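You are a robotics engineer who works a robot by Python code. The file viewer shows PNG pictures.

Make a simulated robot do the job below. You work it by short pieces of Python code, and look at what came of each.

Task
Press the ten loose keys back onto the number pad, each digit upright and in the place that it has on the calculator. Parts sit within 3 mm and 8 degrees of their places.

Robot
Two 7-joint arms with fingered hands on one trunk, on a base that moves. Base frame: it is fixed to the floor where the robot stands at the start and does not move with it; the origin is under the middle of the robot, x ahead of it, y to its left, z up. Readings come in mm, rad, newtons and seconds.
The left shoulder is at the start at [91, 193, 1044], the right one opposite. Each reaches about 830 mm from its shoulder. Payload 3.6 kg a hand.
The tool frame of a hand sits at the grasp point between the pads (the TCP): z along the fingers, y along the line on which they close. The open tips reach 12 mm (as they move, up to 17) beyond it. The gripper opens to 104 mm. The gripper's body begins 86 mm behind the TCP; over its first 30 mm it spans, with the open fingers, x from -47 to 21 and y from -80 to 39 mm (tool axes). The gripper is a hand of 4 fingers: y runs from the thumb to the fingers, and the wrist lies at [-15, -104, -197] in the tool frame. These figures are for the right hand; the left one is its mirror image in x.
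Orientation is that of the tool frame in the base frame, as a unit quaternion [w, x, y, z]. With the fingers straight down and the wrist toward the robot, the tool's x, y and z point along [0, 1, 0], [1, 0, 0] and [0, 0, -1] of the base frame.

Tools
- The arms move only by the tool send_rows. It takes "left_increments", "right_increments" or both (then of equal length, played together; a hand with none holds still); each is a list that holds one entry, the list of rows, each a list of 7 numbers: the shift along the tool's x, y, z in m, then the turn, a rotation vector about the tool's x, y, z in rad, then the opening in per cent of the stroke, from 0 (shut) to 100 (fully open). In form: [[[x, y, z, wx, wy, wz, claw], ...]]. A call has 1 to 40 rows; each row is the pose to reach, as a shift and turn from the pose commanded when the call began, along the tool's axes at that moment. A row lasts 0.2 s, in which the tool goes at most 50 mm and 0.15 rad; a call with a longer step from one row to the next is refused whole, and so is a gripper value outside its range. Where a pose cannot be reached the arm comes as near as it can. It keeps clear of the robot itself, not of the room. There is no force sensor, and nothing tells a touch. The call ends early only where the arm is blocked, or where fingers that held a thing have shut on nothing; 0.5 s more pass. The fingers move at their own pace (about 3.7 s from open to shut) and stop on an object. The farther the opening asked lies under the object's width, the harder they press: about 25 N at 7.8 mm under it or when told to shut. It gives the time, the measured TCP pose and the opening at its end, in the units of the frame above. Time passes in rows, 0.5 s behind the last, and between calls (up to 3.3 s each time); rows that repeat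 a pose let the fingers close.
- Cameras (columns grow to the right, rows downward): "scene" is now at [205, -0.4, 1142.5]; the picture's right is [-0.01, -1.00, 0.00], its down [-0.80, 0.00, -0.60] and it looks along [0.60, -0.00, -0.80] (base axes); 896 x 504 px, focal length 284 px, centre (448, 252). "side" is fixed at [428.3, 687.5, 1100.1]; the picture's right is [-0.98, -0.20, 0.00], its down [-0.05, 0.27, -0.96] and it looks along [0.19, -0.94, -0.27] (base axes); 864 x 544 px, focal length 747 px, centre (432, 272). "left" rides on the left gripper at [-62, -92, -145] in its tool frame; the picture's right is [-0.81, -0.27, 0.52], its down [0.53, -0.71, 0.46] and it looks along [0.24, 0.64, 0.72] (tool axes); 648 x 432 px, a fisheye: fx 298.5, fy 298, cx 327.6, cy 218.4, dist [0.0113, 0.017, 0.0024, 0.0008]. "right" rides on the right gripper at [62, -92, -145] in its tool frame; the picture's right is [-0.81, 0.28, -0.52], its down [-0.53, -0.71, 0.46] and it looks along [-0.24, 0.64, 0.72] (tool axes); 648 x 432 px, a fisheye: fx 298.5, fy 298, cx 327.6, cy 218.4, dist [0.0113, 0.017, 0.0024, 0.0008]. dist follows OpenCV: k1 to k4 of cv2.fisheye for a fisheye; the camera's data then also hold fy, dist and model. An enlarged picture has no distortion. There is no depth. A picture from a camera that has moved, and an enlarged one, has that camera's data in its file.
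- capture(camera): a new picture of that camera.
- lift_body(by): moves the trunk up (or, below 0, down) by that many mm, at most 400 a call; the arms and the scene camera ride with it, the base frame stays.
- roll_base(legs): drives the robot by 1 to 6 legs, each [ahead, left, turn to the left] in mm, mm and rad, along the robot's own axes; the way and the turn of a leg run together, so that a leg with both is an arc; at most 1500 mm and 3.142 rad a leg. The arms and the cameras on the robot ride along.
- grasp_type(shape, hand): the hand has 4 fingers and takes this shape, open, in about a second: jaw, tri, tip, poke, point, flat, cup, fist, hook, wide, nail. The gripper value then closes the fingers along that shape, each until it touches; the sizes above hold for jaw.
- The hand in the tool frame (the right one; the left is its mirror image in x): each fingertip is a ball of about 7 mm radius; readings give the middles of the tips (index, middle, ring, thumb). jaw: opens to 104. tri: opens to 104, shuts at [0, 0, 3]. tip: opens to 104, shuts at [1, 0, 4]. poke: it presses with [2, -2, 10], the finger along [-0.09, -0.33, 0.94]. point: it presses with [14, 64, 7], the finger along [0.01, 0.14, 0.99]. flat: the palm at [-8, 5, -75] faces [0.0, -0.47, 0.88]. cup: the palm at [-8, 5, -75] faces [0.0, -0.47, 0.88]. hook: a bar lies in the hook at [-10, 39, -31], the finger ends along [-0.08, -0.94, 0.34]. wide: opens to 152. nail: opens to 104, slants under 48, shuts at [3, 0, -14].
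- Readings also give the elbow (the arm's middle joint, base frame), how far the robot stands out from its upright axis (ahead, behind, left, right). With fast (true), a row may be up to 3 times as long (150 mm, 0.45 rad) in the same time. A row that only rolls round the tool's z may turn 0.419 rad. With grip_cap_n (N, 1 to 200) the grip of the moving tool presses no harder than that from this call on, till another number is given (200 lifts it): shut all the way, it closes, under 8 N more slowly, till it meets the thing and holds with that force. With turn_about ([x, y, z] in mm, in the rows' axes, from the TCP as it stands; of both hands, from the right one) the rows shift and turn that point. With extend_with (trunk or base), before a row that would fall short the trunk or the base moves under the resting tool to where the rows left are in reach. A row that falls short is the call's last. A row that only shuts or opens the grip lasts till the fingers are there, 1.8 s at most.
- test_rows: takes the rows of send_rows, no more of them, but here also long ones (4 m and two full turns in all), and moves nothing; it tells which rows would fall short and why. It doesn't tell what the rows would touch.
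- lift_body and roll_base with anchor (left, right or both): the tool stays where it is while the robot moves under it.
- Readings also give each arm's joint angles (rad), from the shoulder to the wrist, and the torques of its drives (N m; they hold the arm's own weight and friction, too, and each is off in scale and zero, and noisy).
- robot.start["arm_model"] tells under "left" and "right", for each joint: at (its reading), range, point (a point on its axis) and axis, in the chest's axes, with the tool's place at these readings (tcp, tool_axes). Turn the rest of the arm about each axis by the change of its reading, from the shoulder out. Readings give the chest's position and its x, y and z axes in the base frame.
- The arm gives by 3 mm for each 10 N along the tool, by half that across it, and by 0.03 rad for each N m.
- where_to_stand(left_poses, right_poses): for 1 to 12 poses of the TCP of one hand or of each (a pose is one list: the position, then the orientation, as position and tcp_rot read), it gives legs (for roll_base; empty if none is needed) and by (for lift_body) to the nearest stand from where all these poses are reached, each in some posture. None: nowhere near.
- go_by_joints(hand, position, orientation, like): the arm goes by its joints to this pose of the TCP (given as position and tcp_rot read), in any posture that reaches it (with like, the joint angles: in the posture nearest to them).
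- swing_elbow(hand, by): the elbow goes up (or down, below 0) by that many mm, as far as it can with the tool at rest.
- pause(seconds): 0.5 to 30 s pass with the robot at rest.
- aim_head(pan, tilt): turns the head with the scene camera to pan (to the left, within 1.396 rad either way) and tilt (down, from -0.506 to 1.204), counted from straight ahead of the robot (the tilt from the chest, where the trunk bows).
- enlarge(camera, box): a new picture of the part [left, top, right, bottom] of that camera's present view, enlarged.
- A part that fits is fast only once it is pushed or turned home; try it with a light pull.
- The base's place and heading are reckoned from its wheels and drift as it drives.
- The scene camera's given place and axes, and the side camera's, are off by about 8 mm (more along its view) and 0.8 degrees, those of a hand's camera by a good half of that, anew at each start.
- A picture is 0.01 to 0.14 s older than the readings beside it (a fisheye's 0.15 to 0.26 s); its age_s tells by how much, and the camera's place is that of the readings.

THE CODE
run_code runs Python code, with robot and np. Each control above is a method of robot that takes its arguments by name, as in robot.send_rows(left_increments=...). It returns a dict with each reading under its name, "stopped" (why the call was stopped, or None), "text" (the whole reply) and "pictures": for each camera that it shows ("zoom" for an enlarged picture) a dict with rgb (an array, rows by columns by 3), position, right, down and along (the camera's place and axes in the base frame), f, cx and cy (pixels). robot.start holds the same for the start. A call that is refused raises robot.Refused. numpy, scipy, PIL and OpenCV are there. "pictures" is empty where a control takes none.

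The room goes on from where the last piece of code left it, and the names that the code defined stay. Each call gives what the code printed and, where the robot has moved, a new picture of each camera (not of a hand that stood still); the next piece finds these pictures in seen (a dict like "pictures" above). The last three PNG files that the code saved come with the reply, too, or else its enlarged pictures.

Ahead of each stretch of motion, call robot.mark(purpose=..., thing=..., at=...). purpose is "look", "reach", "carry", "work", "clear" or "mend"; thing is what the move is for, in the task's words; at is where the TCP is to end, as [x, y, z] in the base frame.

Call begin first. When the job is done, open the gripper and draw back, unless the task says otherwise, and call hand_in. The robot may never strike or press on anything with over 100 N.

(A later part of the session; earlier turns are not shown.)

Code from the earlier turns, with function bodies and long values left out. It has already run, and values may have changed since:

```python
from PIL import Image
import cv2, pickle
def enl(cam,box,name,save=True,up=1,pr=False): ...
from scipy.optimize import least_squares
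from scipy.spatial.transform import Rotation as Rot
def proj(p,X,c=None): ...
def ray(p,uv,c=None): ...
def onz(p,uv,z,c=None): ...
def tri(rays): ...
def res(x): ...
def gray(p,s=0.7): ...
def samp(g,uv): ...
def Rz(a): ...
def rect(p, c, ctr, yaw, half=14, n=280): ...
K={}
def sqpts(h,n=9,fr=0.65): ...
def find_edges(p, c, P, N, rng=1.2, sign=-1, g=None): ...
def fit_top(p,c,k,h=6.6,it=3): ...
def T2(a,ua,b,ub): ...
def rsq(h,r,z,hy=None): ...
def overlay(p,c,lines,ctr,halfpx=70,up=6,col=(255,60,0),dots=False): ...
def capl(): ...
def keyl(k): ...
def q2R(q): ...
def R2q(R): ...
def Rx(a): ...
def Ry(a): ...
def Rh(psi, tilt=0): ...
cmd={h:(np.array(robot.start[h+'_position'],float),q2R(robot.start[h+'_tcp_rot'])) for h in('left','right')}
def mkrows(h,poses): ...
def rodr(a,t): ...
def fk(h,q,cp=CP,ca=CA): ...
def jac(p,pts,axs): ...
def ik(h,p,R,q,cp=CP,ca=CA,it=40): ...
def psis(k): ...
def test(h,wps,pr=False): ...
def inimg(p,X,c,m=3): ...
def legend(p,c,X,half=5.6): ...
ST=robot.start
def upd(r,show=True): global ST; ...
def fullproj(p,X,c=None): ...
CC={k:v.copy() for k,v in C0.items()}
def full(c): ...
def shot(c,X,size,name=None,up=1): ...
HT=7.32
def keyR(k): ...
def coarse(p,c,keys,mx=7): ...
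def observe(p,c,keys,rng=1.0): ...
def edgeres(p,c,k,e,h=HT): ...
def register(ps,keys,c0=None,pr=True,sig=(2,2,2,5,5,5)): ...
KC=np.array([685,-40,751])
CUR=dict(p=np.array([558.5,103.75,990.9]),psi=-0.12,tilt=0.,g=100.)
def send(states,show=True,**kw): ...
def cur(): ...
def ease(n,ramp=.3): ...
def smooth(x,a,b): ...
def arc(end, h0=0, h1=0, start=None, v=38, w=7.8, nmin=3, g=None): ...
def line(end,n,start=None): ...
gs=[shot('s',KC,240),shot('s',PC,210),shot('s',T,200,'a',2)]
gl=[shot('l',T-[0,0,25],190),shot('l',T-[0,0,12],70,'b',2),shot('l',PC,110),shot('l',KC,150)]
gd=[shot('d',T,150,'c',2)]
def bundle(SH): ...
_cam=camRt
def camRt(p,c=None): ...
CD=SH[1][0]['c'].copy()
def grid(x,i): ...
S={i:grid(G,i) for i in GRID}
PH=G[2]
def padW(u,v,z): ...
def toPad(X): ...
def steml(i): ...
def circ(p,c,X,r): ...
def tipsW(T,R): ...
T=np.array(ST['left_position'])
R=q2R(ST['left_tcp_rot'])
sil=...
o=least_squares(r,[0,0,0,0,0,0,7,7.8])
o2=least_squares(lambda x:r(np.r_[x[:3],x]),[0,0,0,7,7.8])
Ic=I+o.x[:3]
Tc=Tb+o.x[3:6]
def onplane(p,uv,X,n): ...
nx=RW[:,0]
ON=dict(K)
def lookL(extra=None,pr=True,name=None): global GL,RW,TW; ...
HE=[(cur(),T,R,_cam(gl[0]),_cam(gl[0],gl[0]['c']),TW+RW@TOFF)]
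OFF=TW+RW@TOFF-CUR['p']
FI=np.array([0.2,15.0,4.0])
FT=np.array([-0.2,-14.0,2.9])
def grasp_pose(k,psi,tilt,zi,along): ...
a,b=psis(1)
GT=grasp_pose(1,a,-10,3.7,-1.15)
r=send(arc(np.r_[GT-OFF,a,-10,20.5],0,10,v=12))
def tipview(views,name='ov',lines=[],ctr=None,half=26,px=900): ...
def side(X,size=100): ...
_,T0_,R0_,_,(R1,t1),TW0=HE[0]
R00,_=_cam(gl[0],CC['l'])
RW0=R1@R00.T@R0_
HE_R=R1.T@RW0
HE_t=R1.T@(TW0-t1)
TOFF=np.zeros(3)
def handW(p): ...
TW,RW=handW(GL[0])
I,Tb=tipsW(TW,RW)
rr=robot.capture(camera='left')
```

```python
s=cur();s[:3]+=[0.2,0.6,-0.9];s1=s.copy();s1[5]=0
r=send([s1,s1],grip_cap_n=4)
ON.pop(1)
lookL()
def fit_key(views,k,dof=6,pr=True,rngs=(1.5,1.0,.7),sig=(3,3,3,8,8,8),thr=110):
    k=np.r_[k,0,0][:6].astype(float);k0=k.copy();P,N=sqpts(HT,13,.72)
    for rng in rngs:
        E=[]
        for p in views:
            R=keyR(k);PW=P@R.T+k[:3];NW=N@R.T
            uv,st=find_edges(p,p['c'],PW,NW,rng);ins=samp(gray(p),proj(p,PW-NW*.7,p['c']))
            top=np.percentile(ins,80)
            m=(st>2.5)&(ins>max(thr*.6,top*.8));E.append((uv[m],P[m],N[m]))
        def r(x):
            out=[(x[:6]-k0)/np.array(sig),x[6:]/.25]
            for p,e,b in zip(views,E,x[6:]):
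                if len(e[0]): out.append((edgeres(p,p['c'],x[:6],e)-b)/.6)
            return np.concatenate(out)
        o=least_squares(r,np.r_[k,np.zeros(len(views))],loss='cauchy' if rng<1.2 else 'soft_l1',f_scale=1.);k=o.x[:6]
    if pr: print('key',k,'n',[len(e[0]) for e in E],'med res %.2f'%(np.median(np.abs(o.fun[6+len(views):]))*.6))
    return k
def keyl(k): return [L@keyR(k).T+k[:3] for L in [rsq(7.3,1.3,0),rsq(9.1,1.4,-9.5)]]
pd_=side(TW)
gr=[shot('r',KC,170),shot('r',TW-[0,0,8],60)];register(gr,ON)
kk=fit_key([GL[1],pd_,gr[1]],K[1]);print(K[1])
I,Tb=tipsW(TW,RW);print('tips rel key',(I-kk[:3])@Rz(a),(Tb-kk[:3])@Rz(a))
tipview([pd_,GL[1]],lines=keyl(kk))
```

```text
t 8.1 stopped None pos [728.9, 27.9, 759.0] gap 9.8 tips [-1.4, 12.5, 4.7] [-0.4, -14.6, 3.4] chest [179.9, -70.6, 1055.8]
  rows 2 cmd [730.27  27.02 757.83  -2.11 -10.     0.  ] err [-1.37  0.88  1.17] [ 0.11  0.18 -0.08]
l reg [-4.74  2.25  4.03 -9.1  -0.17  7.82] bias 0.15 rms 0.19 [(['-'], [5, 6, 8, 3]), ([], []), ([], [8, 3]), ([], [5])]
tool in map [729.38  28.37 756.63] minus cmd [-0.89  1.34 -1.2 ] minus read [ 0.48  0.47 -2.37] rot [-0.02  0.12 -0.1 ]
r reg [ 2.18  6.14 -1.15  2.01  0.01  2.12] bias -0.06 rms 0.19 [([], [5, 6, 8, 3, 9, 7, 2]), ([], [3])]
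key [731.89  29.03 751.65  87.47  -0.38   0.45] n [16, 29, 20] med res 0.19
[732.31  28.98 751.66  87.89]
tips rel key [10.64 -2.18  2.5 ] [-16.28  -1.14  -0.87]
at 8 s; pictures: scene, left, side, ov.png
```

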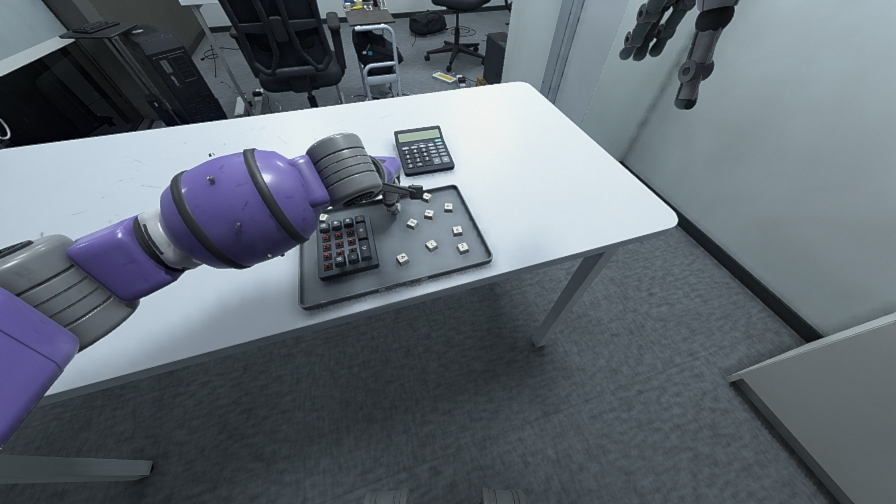

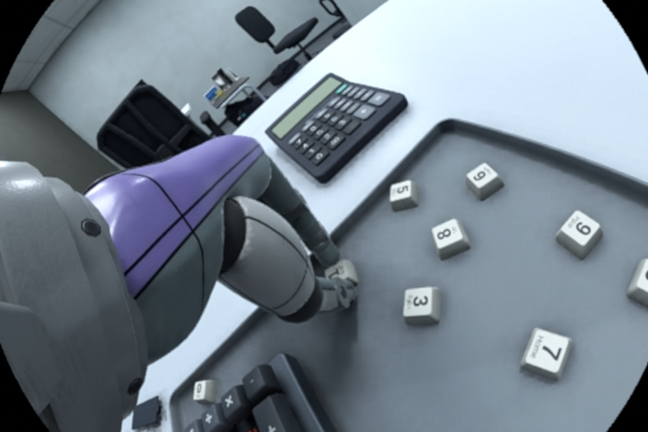

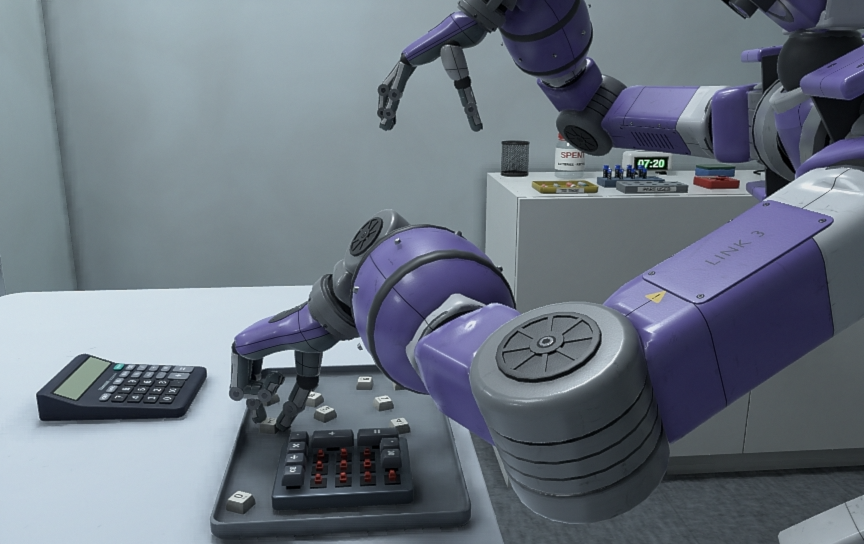

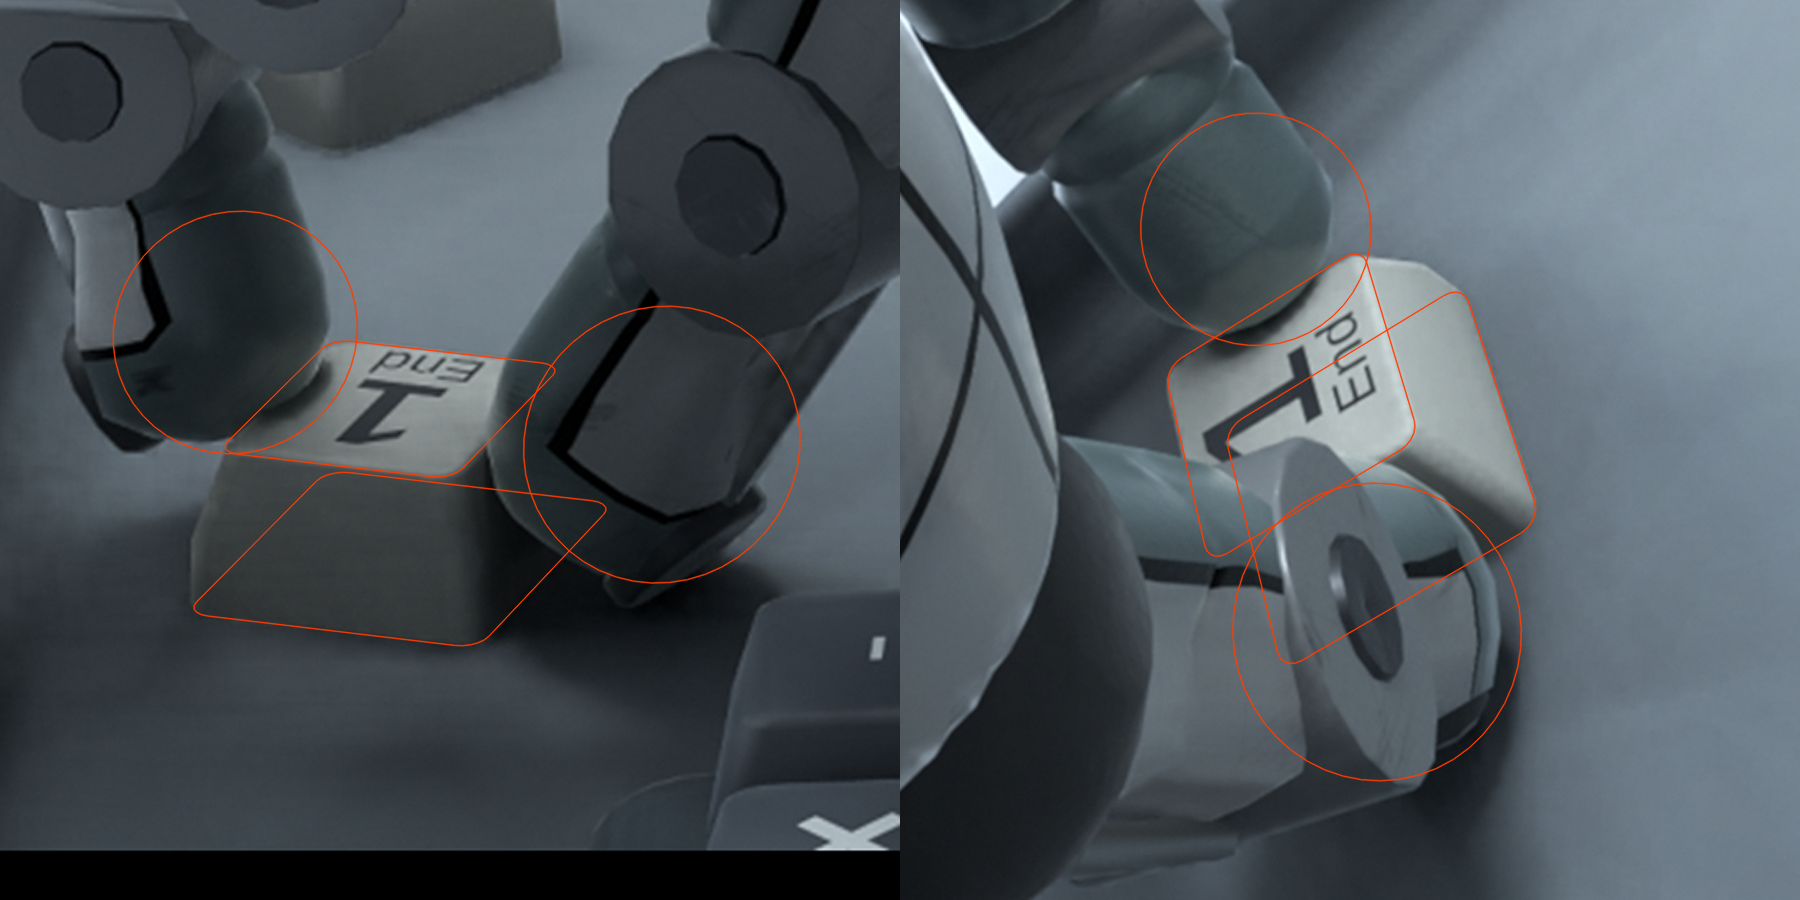

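```python
def inhand(k): return RW.T@(k[:3]-TW),RW.T@keyR(k)
def fromhand(h,T=None,R=None):
    T=TW if T is None else T;R=RW if R is None else R
    M=R@h[1];n=M[:,2];ax=np.cross([0,0,1],n);ang=np.arcsin(min(1,np.linalg.norm(ax)));rv=ax/(np.linalg.norm(ax)+1e-12)*ang
    Y=Rot.from_rotvec(-rv).as_matrix()@M
    return np.r_[T+R@h[0],np.degrees(np.arctan2(Y[1,0],Y[0,0])),np.degrees(rv[:2])]
IH=inhand(kk);print(IH[0])
robot.mark(purpose='carry',thing='key 1',at=[float(v) for v in S[1]+[0,0,14]])
s=cur();s[2]+=14
r=send(line(s,3))
lookL()
pd_=side(TW)
gr=[shot('r',KC,170),shot('r',TW-[0,0,8],60)];register(gr,ON)
kp=fromhand(IH);print('pred',kp)
kk=fit_key([GL[1],pd_,gr[1]],kp);IH=inhand(kk);print(IH[0])
tipview([pd_,GL[1]],lines=keyl(kk))
```

```text
[0.76 1.59 5.33]
t 9.3 stopped stopped in row 3 (left hand): the held thing left the tool; the commanded pose is now the measured one pos [728.9, 26.0, 772.4] gap 0.0 tips [-2.2, 5.0, 3.8] [-0.6, -7.2, 3.2] chest [180.0, -70.5, 1055.8]
  rows 3 cmd [730.27  27.02 771.83  -2.11 -10.     0.  ] err [-1.37 -1.02  0.57] [ 0.11  0.18 -0.08]
l reg [-5.1   2.9   4.43 -9.42 -0.34  9.39] bias 0.06 rms 0.18 [(['-'], [5, 6, 8, 3]), ([], []), ([], [8, 3]), ([], [5])]
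tool in map [729.86  28.59 769.69] minus cmd [-0.42  1.57 -2.14] minus read [ 0.96  2.59 -2.71] rot [ 0.04  0.07 -0.08]
r reg [ 2.5   6.04 -0.99  1.88 -0.61  1.96] bias -0.08 rms 0.11 [([], [5, 6, 8, 3, 9, 7, 2]), ([], [])]
pred [732.37  29.26 764.71  87.49  -0.31   0.41]
key [732.83  30.91 764.09  89.21   0.18  10.36] n [9, 0, 4] med res 0.27
[2.42 1.88 6.02]
at 9 s; pictures: scene, left, side, ov.png
```

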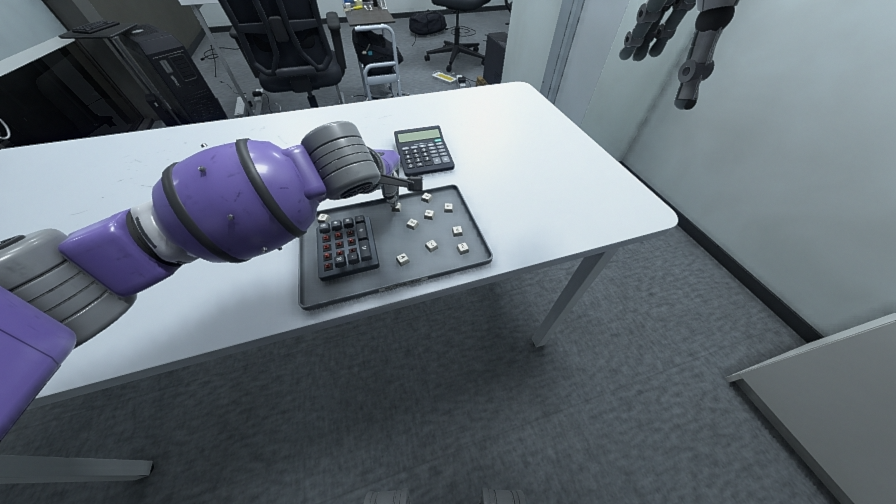

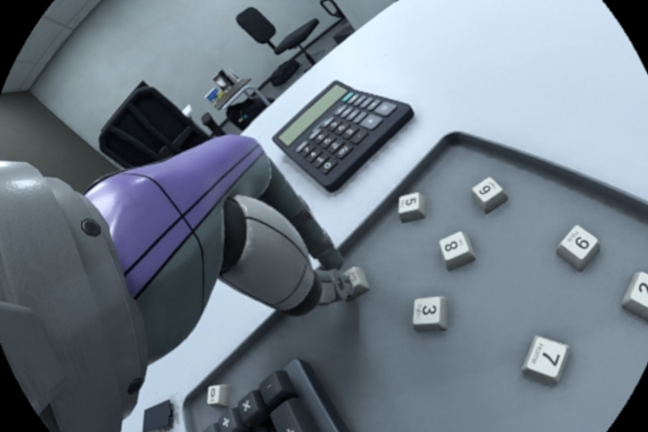

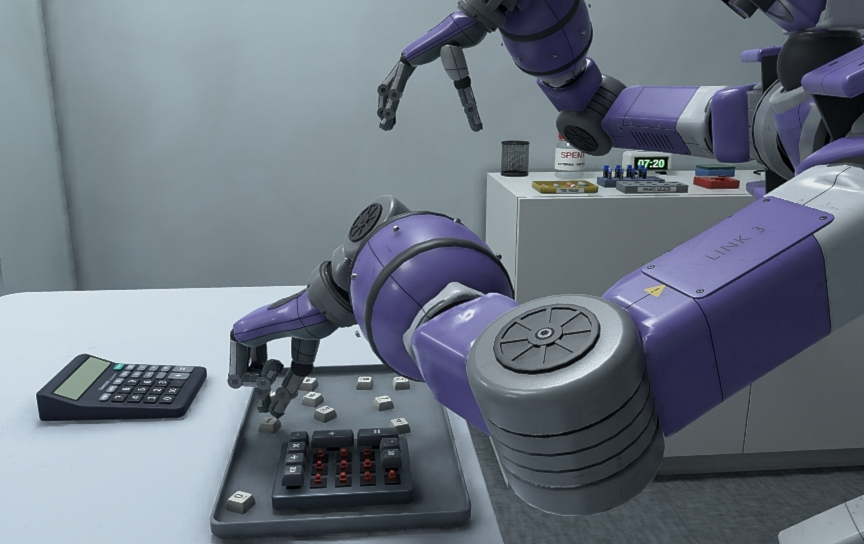

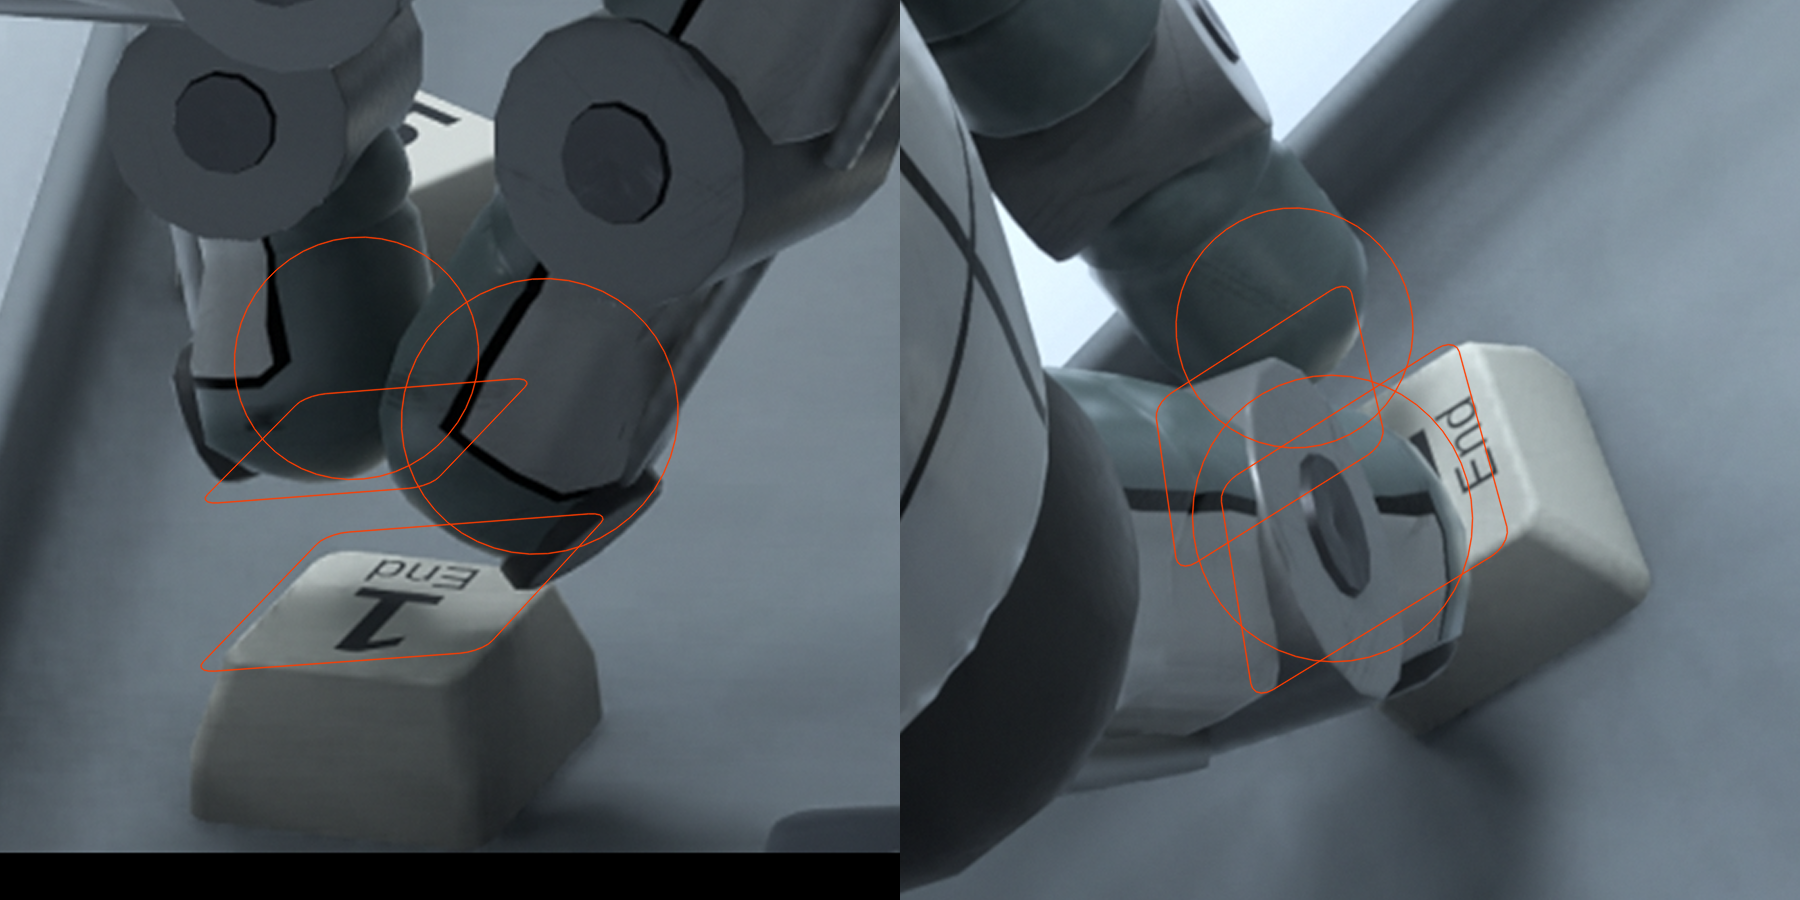

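```python
kk=fit_key([GL[1],pd_,gr[1]],K[1],sig=(3,3,.05,8,.05,.05));K[1]=kk[:4];ON[1]=K[1]
a,b=psis(1)
OFF=TW-CUR['p']+[0,0,.6];print(OFF)
FI=np.array([0.2,15.5,4.2]);FT=np.array([-0.2,-14.5,3.0])
GT=grasp_pose(1,a,-2,-0.7,-0.4);print(GT)
robot.mark(purpose='mend',thing='key 1',at=[float(v) for v in GT])
s=cur();s[5]=21
r=send([s]+line(np.r_[GT-OFF,a,-2,21],4))
lookL()
def rel(k,psi): print('closed tips rel key',(TW+RW@FI-k[:3])@Rz(psi),(TW+RW@FT-k[:3])@Rz(psi))
rel(K[1],a)
tipview([side(TW),GL[1]],lines=keyl(K[1]))
```

```text
key [733.23  28.31 751.72  88.88   0.    -0.  ] n [22, 27, 24] med res 0.18
[-0.42  1.57 -1.54]
[732.21  28.33 754.68]
t 11.6 stopped None pos [731.2, 26.2, 757.7] gap 21.6 tips [0.1, 16.8, 4.7] [0.3, -18.4, 2.9] chest [179.8, -70.6, 1055.8]
  rows 5 cmd [732.63  26.76 756.22  -1.12  -2.    21.  ] err [-1.43 -0.56  1.48] [-0.14 -0.27 -0.18]
l reg [-5.31  2.05  5.4  -9.22 -0.09  8.13] bias 0.04 rms 0.31 [(['-'], [5, 6, 8, 3, 1]), ([], [1]), ([], [8, 3, 1]), ([], [5, 1])]
tool in map [732.23  28.2  754.61] minus cmd [-0.39  1.44 -1.61] minus read [ 1.03  2.   -3.09] rot [-0.26 -0.21 -0.07]
closed tips rel key [14.65  0.04 -0.71] [-15.37  -0.33  -0.67]
at 12 s; pictures: scene, left, side, ov.png
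```

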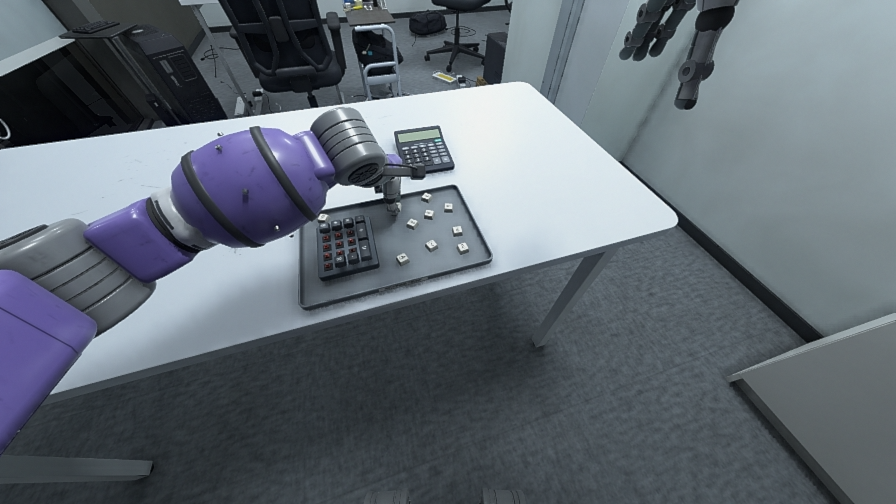

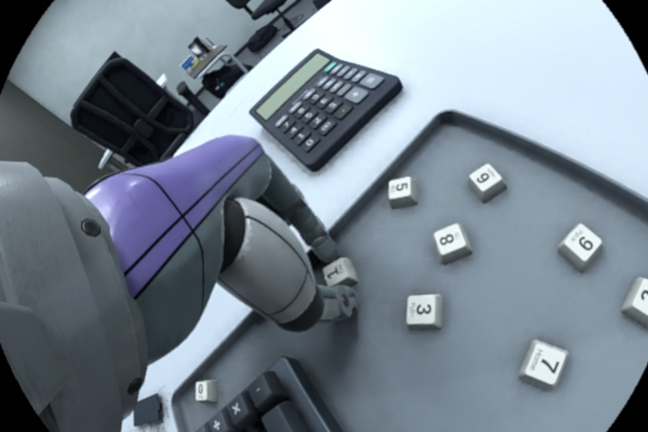

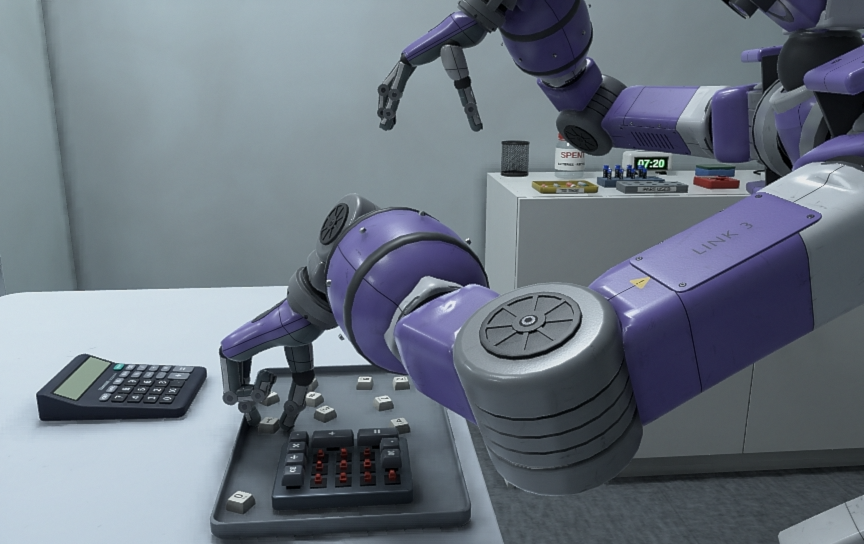

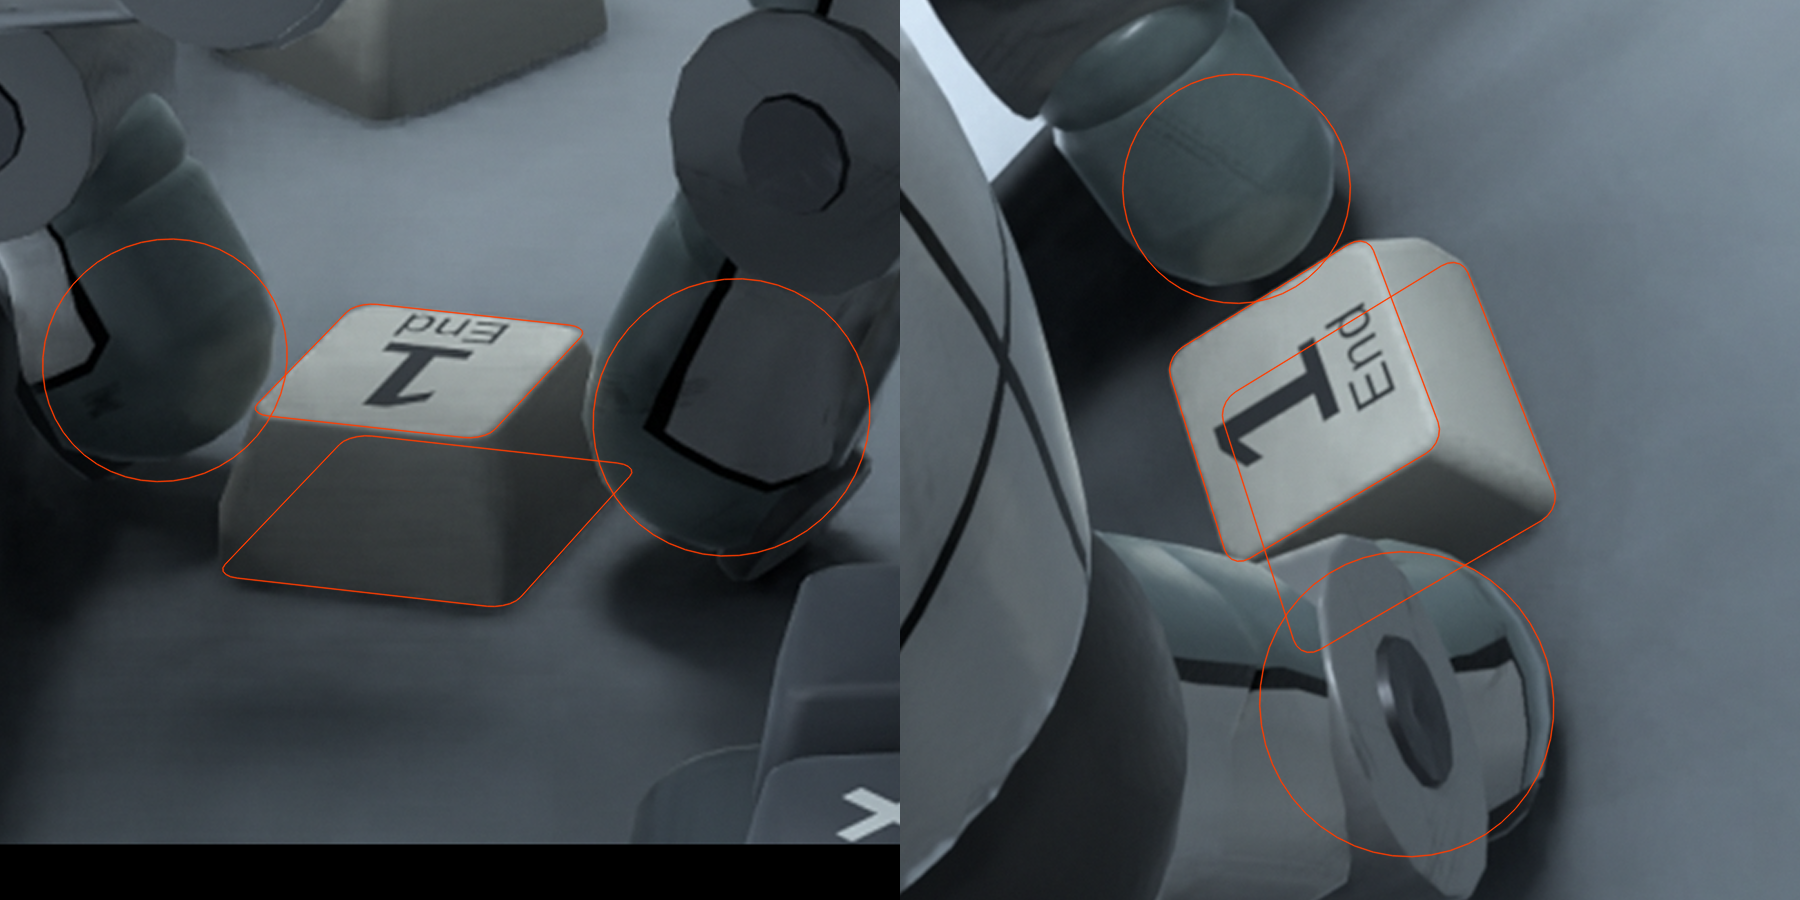

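```python
s=cur();s[5]=0
r=send([s],grip_cap_n=2)
ON.pop(1)
lookL()
pd_=side(TW)
gr=[shot('r',KC,170),shot('r',TW-[0,0,8],60)];register(gr,ON)
kk=fit_key([GL[1],pd_,gr[1]],K[1]);IH=inhand(kk);print(IH[0]);rel(kk,a)
tipview([pd_,GL[1]],lines=keyl(kk));keep1=(pd_,GL[1])
```

```text
t 12.7 stopped None pos [731.3, 26.6, 757.4] gap 13.6 tips [-0.4, 11.9, 4.5] [-0.4, -16.5, 3.0] chest [179.9, -70.6, 1055.8]
  rows 1 cmd [732.63  26.76 756.22  -1.12  -2.     0.  ] err [-1.33 -0.16  1.18] [-0.14 -0.11 -0.18]
l reg [-4.99  2.21  5.09 -7.34 -1.03  7.99] bias 0.06 rms 0.32 [(['-'], [5, 6, 8, 3]), ([], []), ([], [8, 3]), ([], [5])]
tool in map [732.25  28.25 754.43] minus cmd [-0.38  1.49 -1.79] minus read [ 0.95  1.65 -2.97] rot [-0.24 -0.23 -0.05]
r reg [ 2.15  6.25 -1.06  1.93 -0.04  2.29] bias -0.06 rms 0.19 [([], [5, 6, 8, 3, 9, 7, 2]), ([], [3])]
key [731.44  28.34 751.64  87.91  -0.24   0.02] n [18, 33, 21] med res 0.21
[ 0.08 -0.92  2.76]
closed tips rel key [16.46  0.1  -0.8 ] [-13.56  -0.27  -0.77]
at 13 s; pictures: scene, left, side, ov.png
```

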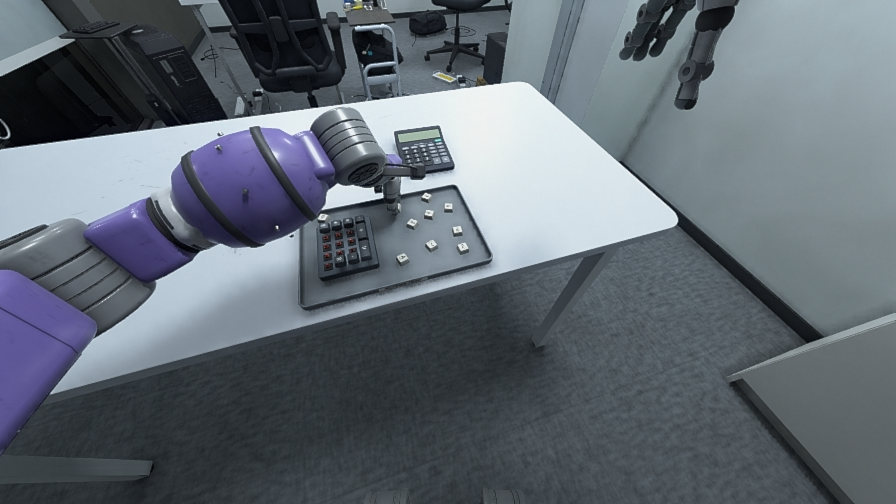

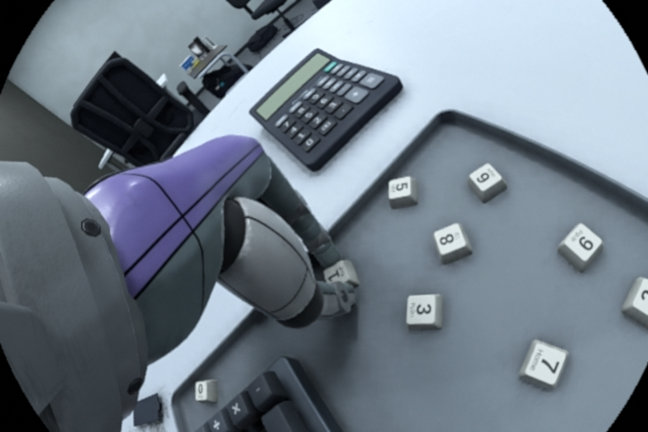

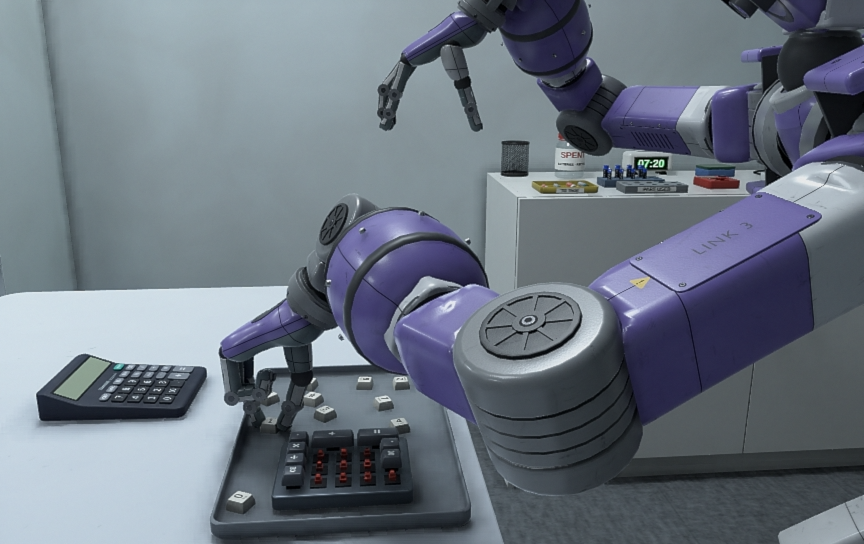

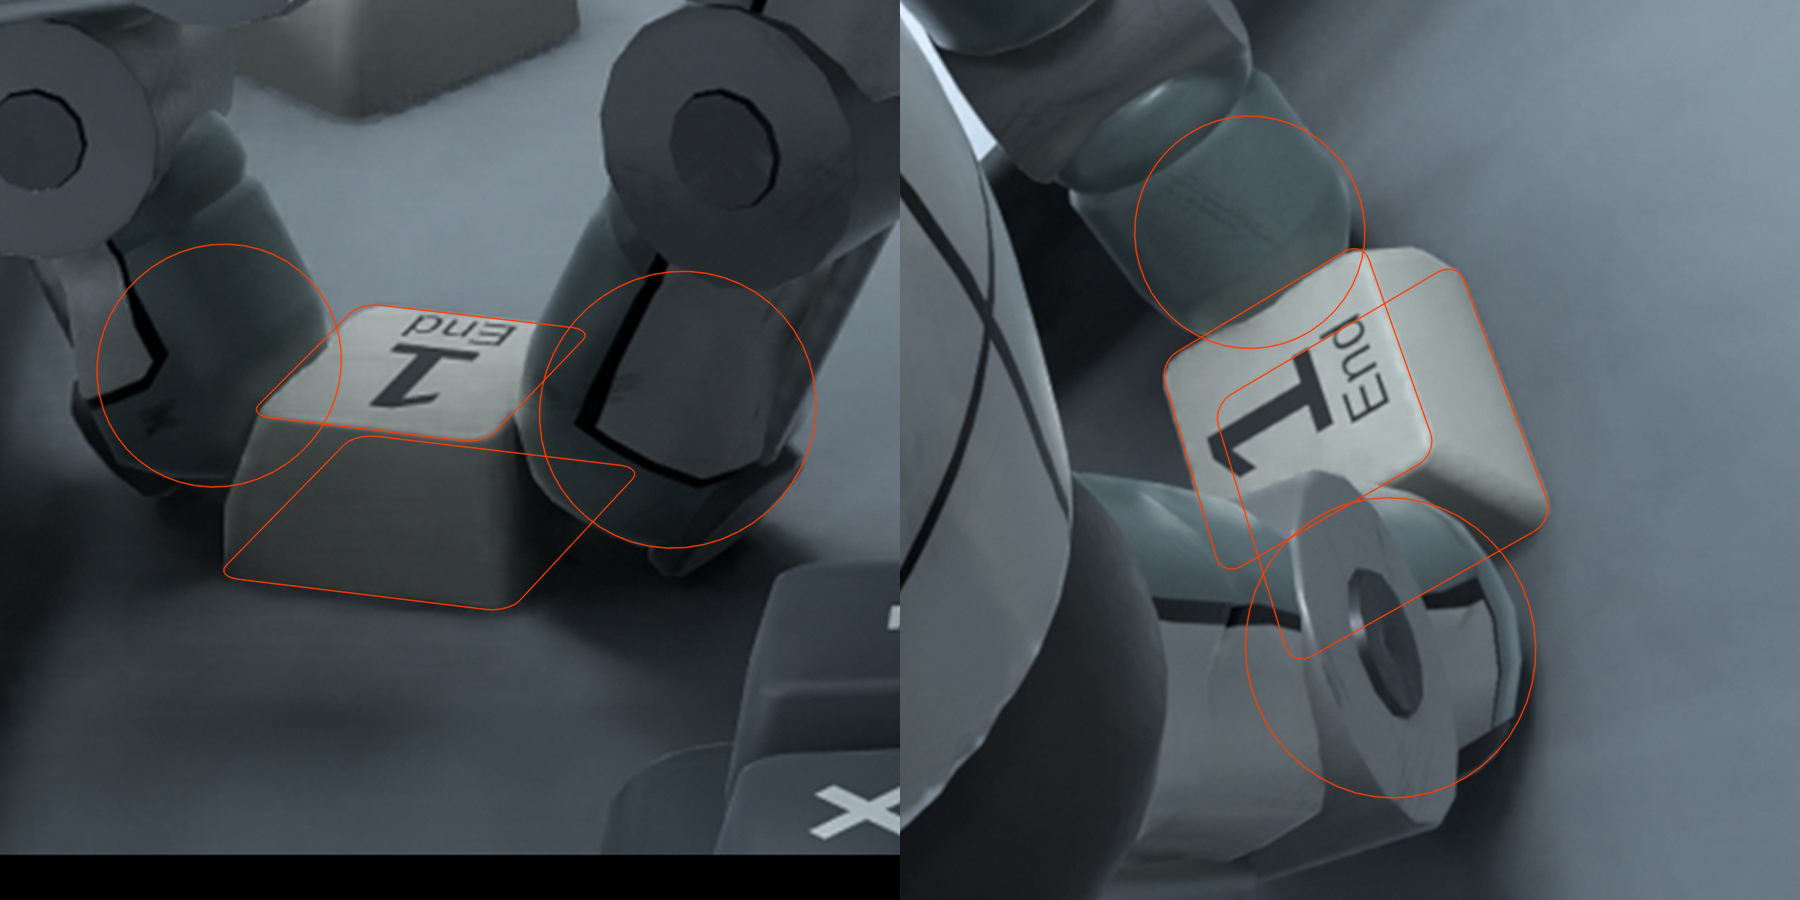

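```python
robot.mark(purpose='carry',thing='key 1',at=[float(v) for v in S[1]+[0,0,12]])
s=cur();s[2]+=12
r=send(line(s,3))
lookL()
pd_=side(TW)
gr=[shot('r',KC,170),shot('r',TW-[0,0,8],60)];register(gr,ON)
kp=fromhand(IH);print('pred',kp)
kk=fit_key([GL[1],pd_,gr[1]],kp);IH=inhand(kk);print(IH[0])
tipview([pd_,GL[1]],lines=keyl(kk))
```

```text
t 13.8 stopped None pos [731.2, 25.6, 768.6] gap 12.3 tips [-1.3, 10.4, 4.8] [-0.2, -15.4, 1.5] chest [180.0, -70.5, 1055.8]
  rows 3 cmd [732.63  26.76 768.22  -1.12  -2.     0.  ] err [-1.43 -1.16  0.38] [-0.14 -0.11 -0.18]
l reg [-4.69  0.95  4.68 -7.1   0.05  7.98] bias -0.00 rms 0.39 [(['-'], [5, 6, 8, 3]), ([], []), ([], [8, 3]), ([], [5])]
tool in map [731.6   28.21 765.88] minus cmd [-1.03  1.44 -2.33] minus read [ 0.4   2.61 -2.72] rot [-0.27 -0.2  -0.08]
r reg [ 2.5   6.11 -1.11  1.84 -0.64  1.96] bias -0.08 rms 0.11 [([], [5, 6, 8, 3, 9, 7, 2]), ([], [])]
pred [730.79  28.29 763.09  87.87  -0.27   0.05]
key [724.3   27.4  765.54 107.11   5.36  52.23] n [15, 0, 7] med res 0.36
[-0.95 -7.29  0.07]
at 14 s; pictures: scene, left, side, ov.png
```

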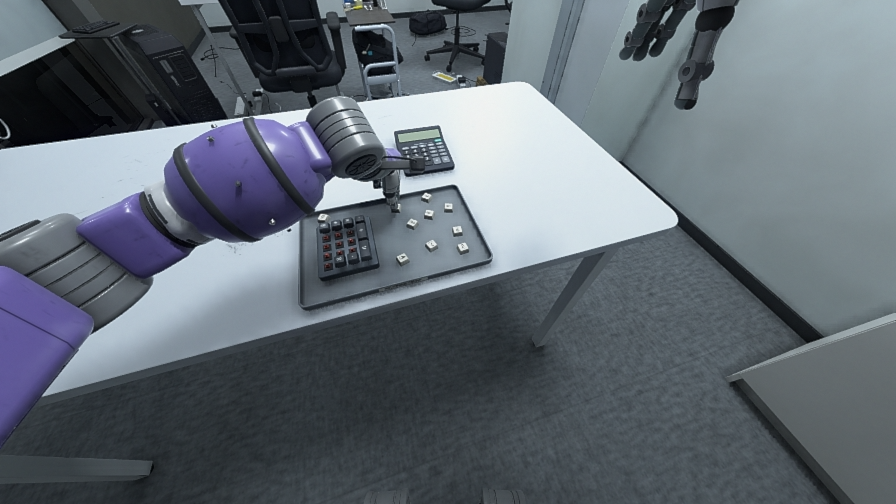

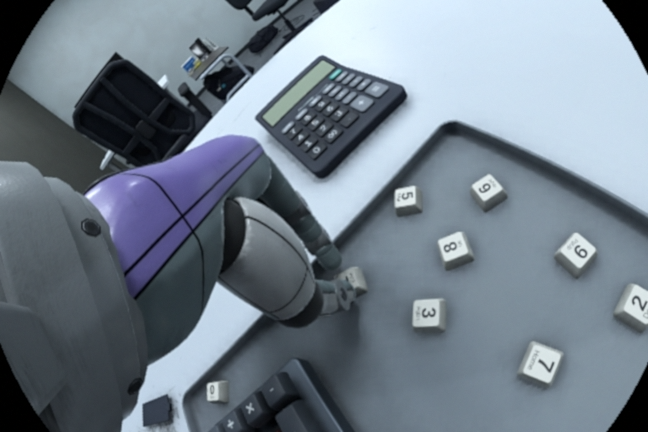

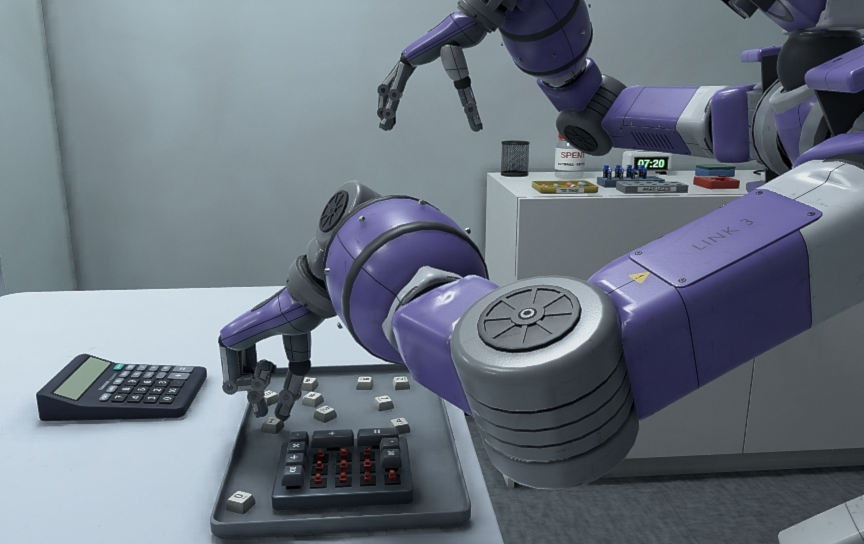

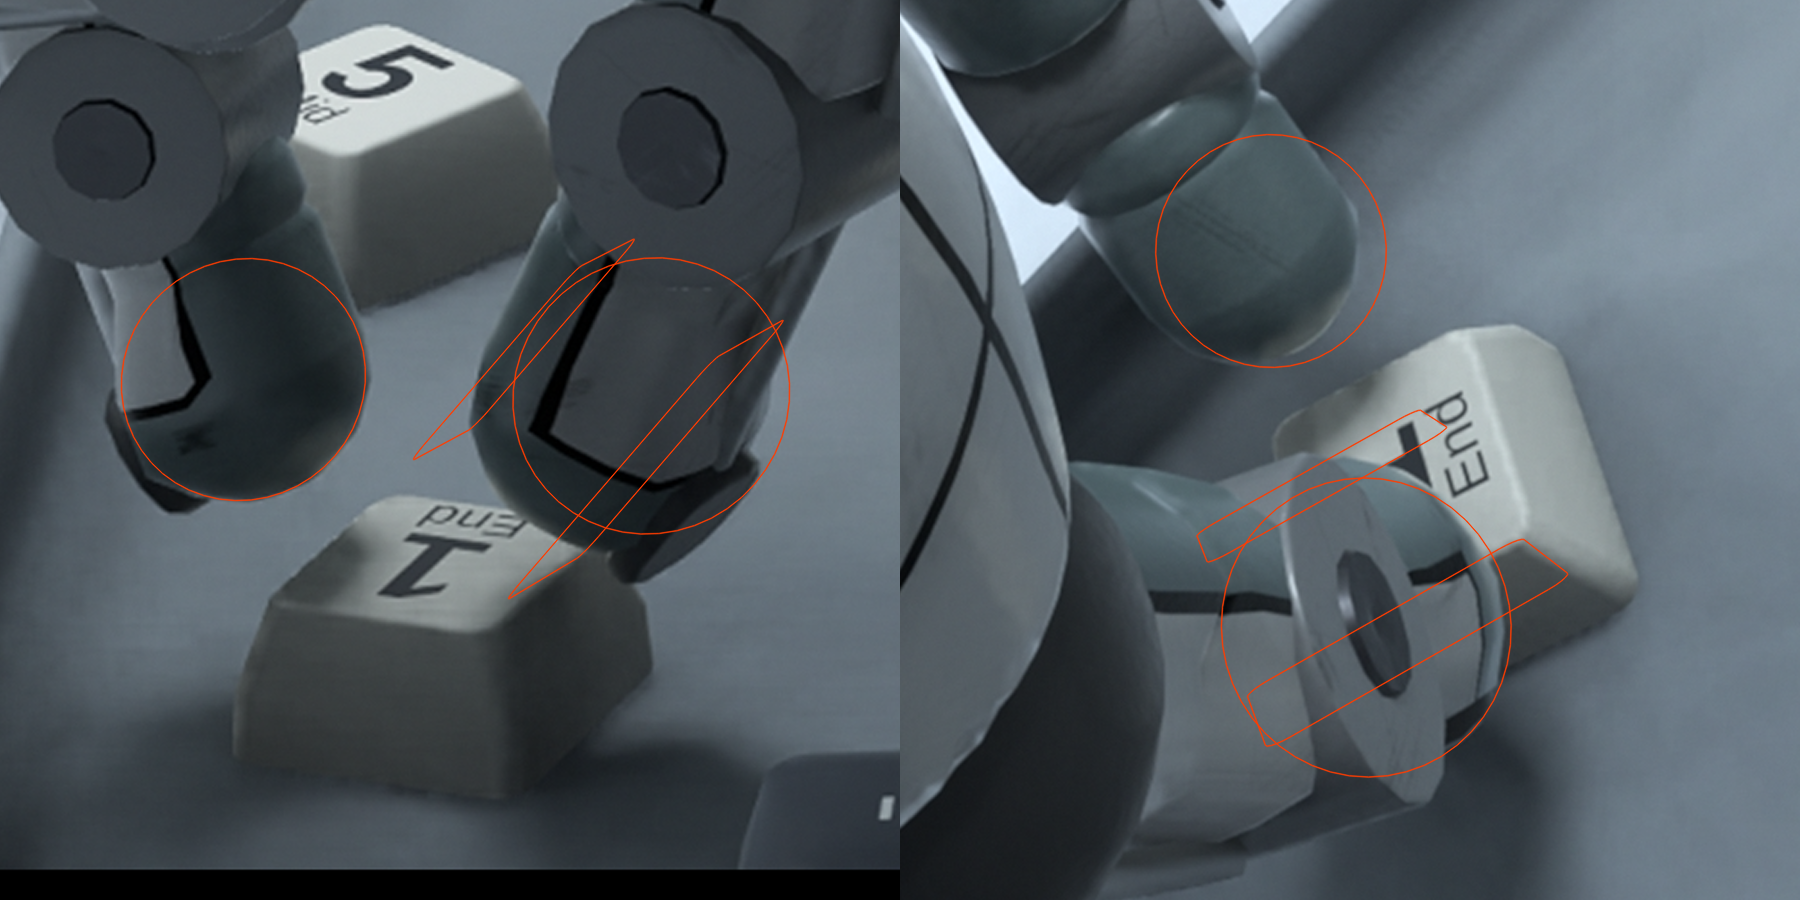

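```python
k_prev=np.array([731.44,28.34,751.64,87.91])
kk=fit_key([GL[1],pd_,gr[1]],k_prev,sig=(3,3,3,8,3,3))
keep2=(pd_,GL[1],GL[0],GL[2],GL[3])
p1=side(TW);p2=shot('l',np.array(ST['left_position'])+RW@np.array([0,0,8]),66);p2['c']=GL[1]['c']
tipview([p1,p2],lines=keyl(kk))
print(robot.enlarge(camera='side',box=[200,350,344,440])['text'])
ims=[]
for p in [GL[0],GL[1],GL[2],GL[3]]:
    R_,t_=camRt(p,p['c']);h=26*p['f']/((TW-t_)@R_[:,2]);ims.append(cv2.resize(overlay(p,p['c'],[],TW-[0,0,6],h,250/h),(500,500)))
f=full('l');u=fullproj(f,TW-[0,0,6],CC['l'])[0].astype(int);ims.insert(0,cv2.resize(f['rgb'][u[1]-43:u[1]+43,u[0]-43:u[0]+43],(500,500),interpolation=cv2.INTER_CUBIC))
print(r['pictures'].keys())
if 'left' in r['pictures']: ims.insert(0,cv2.resize(r['pictures']['left']['rgb'][u[1]-43:u[1]+43,u[0]-43:u[0]+43],(500,500),interpolation=cv2.INTER_CUBIC))
Image.fromarray(np.hstack(ims)).save('seq.png')
```

```text
key [730.16  27.98 751.69  85.45  -0.41   0.37] n [19, 25, 24] med res 0.11
6.00 times; it has an f, cx and cy of its own
dict_keys([])
at 14 s; pictures: ov.png
```

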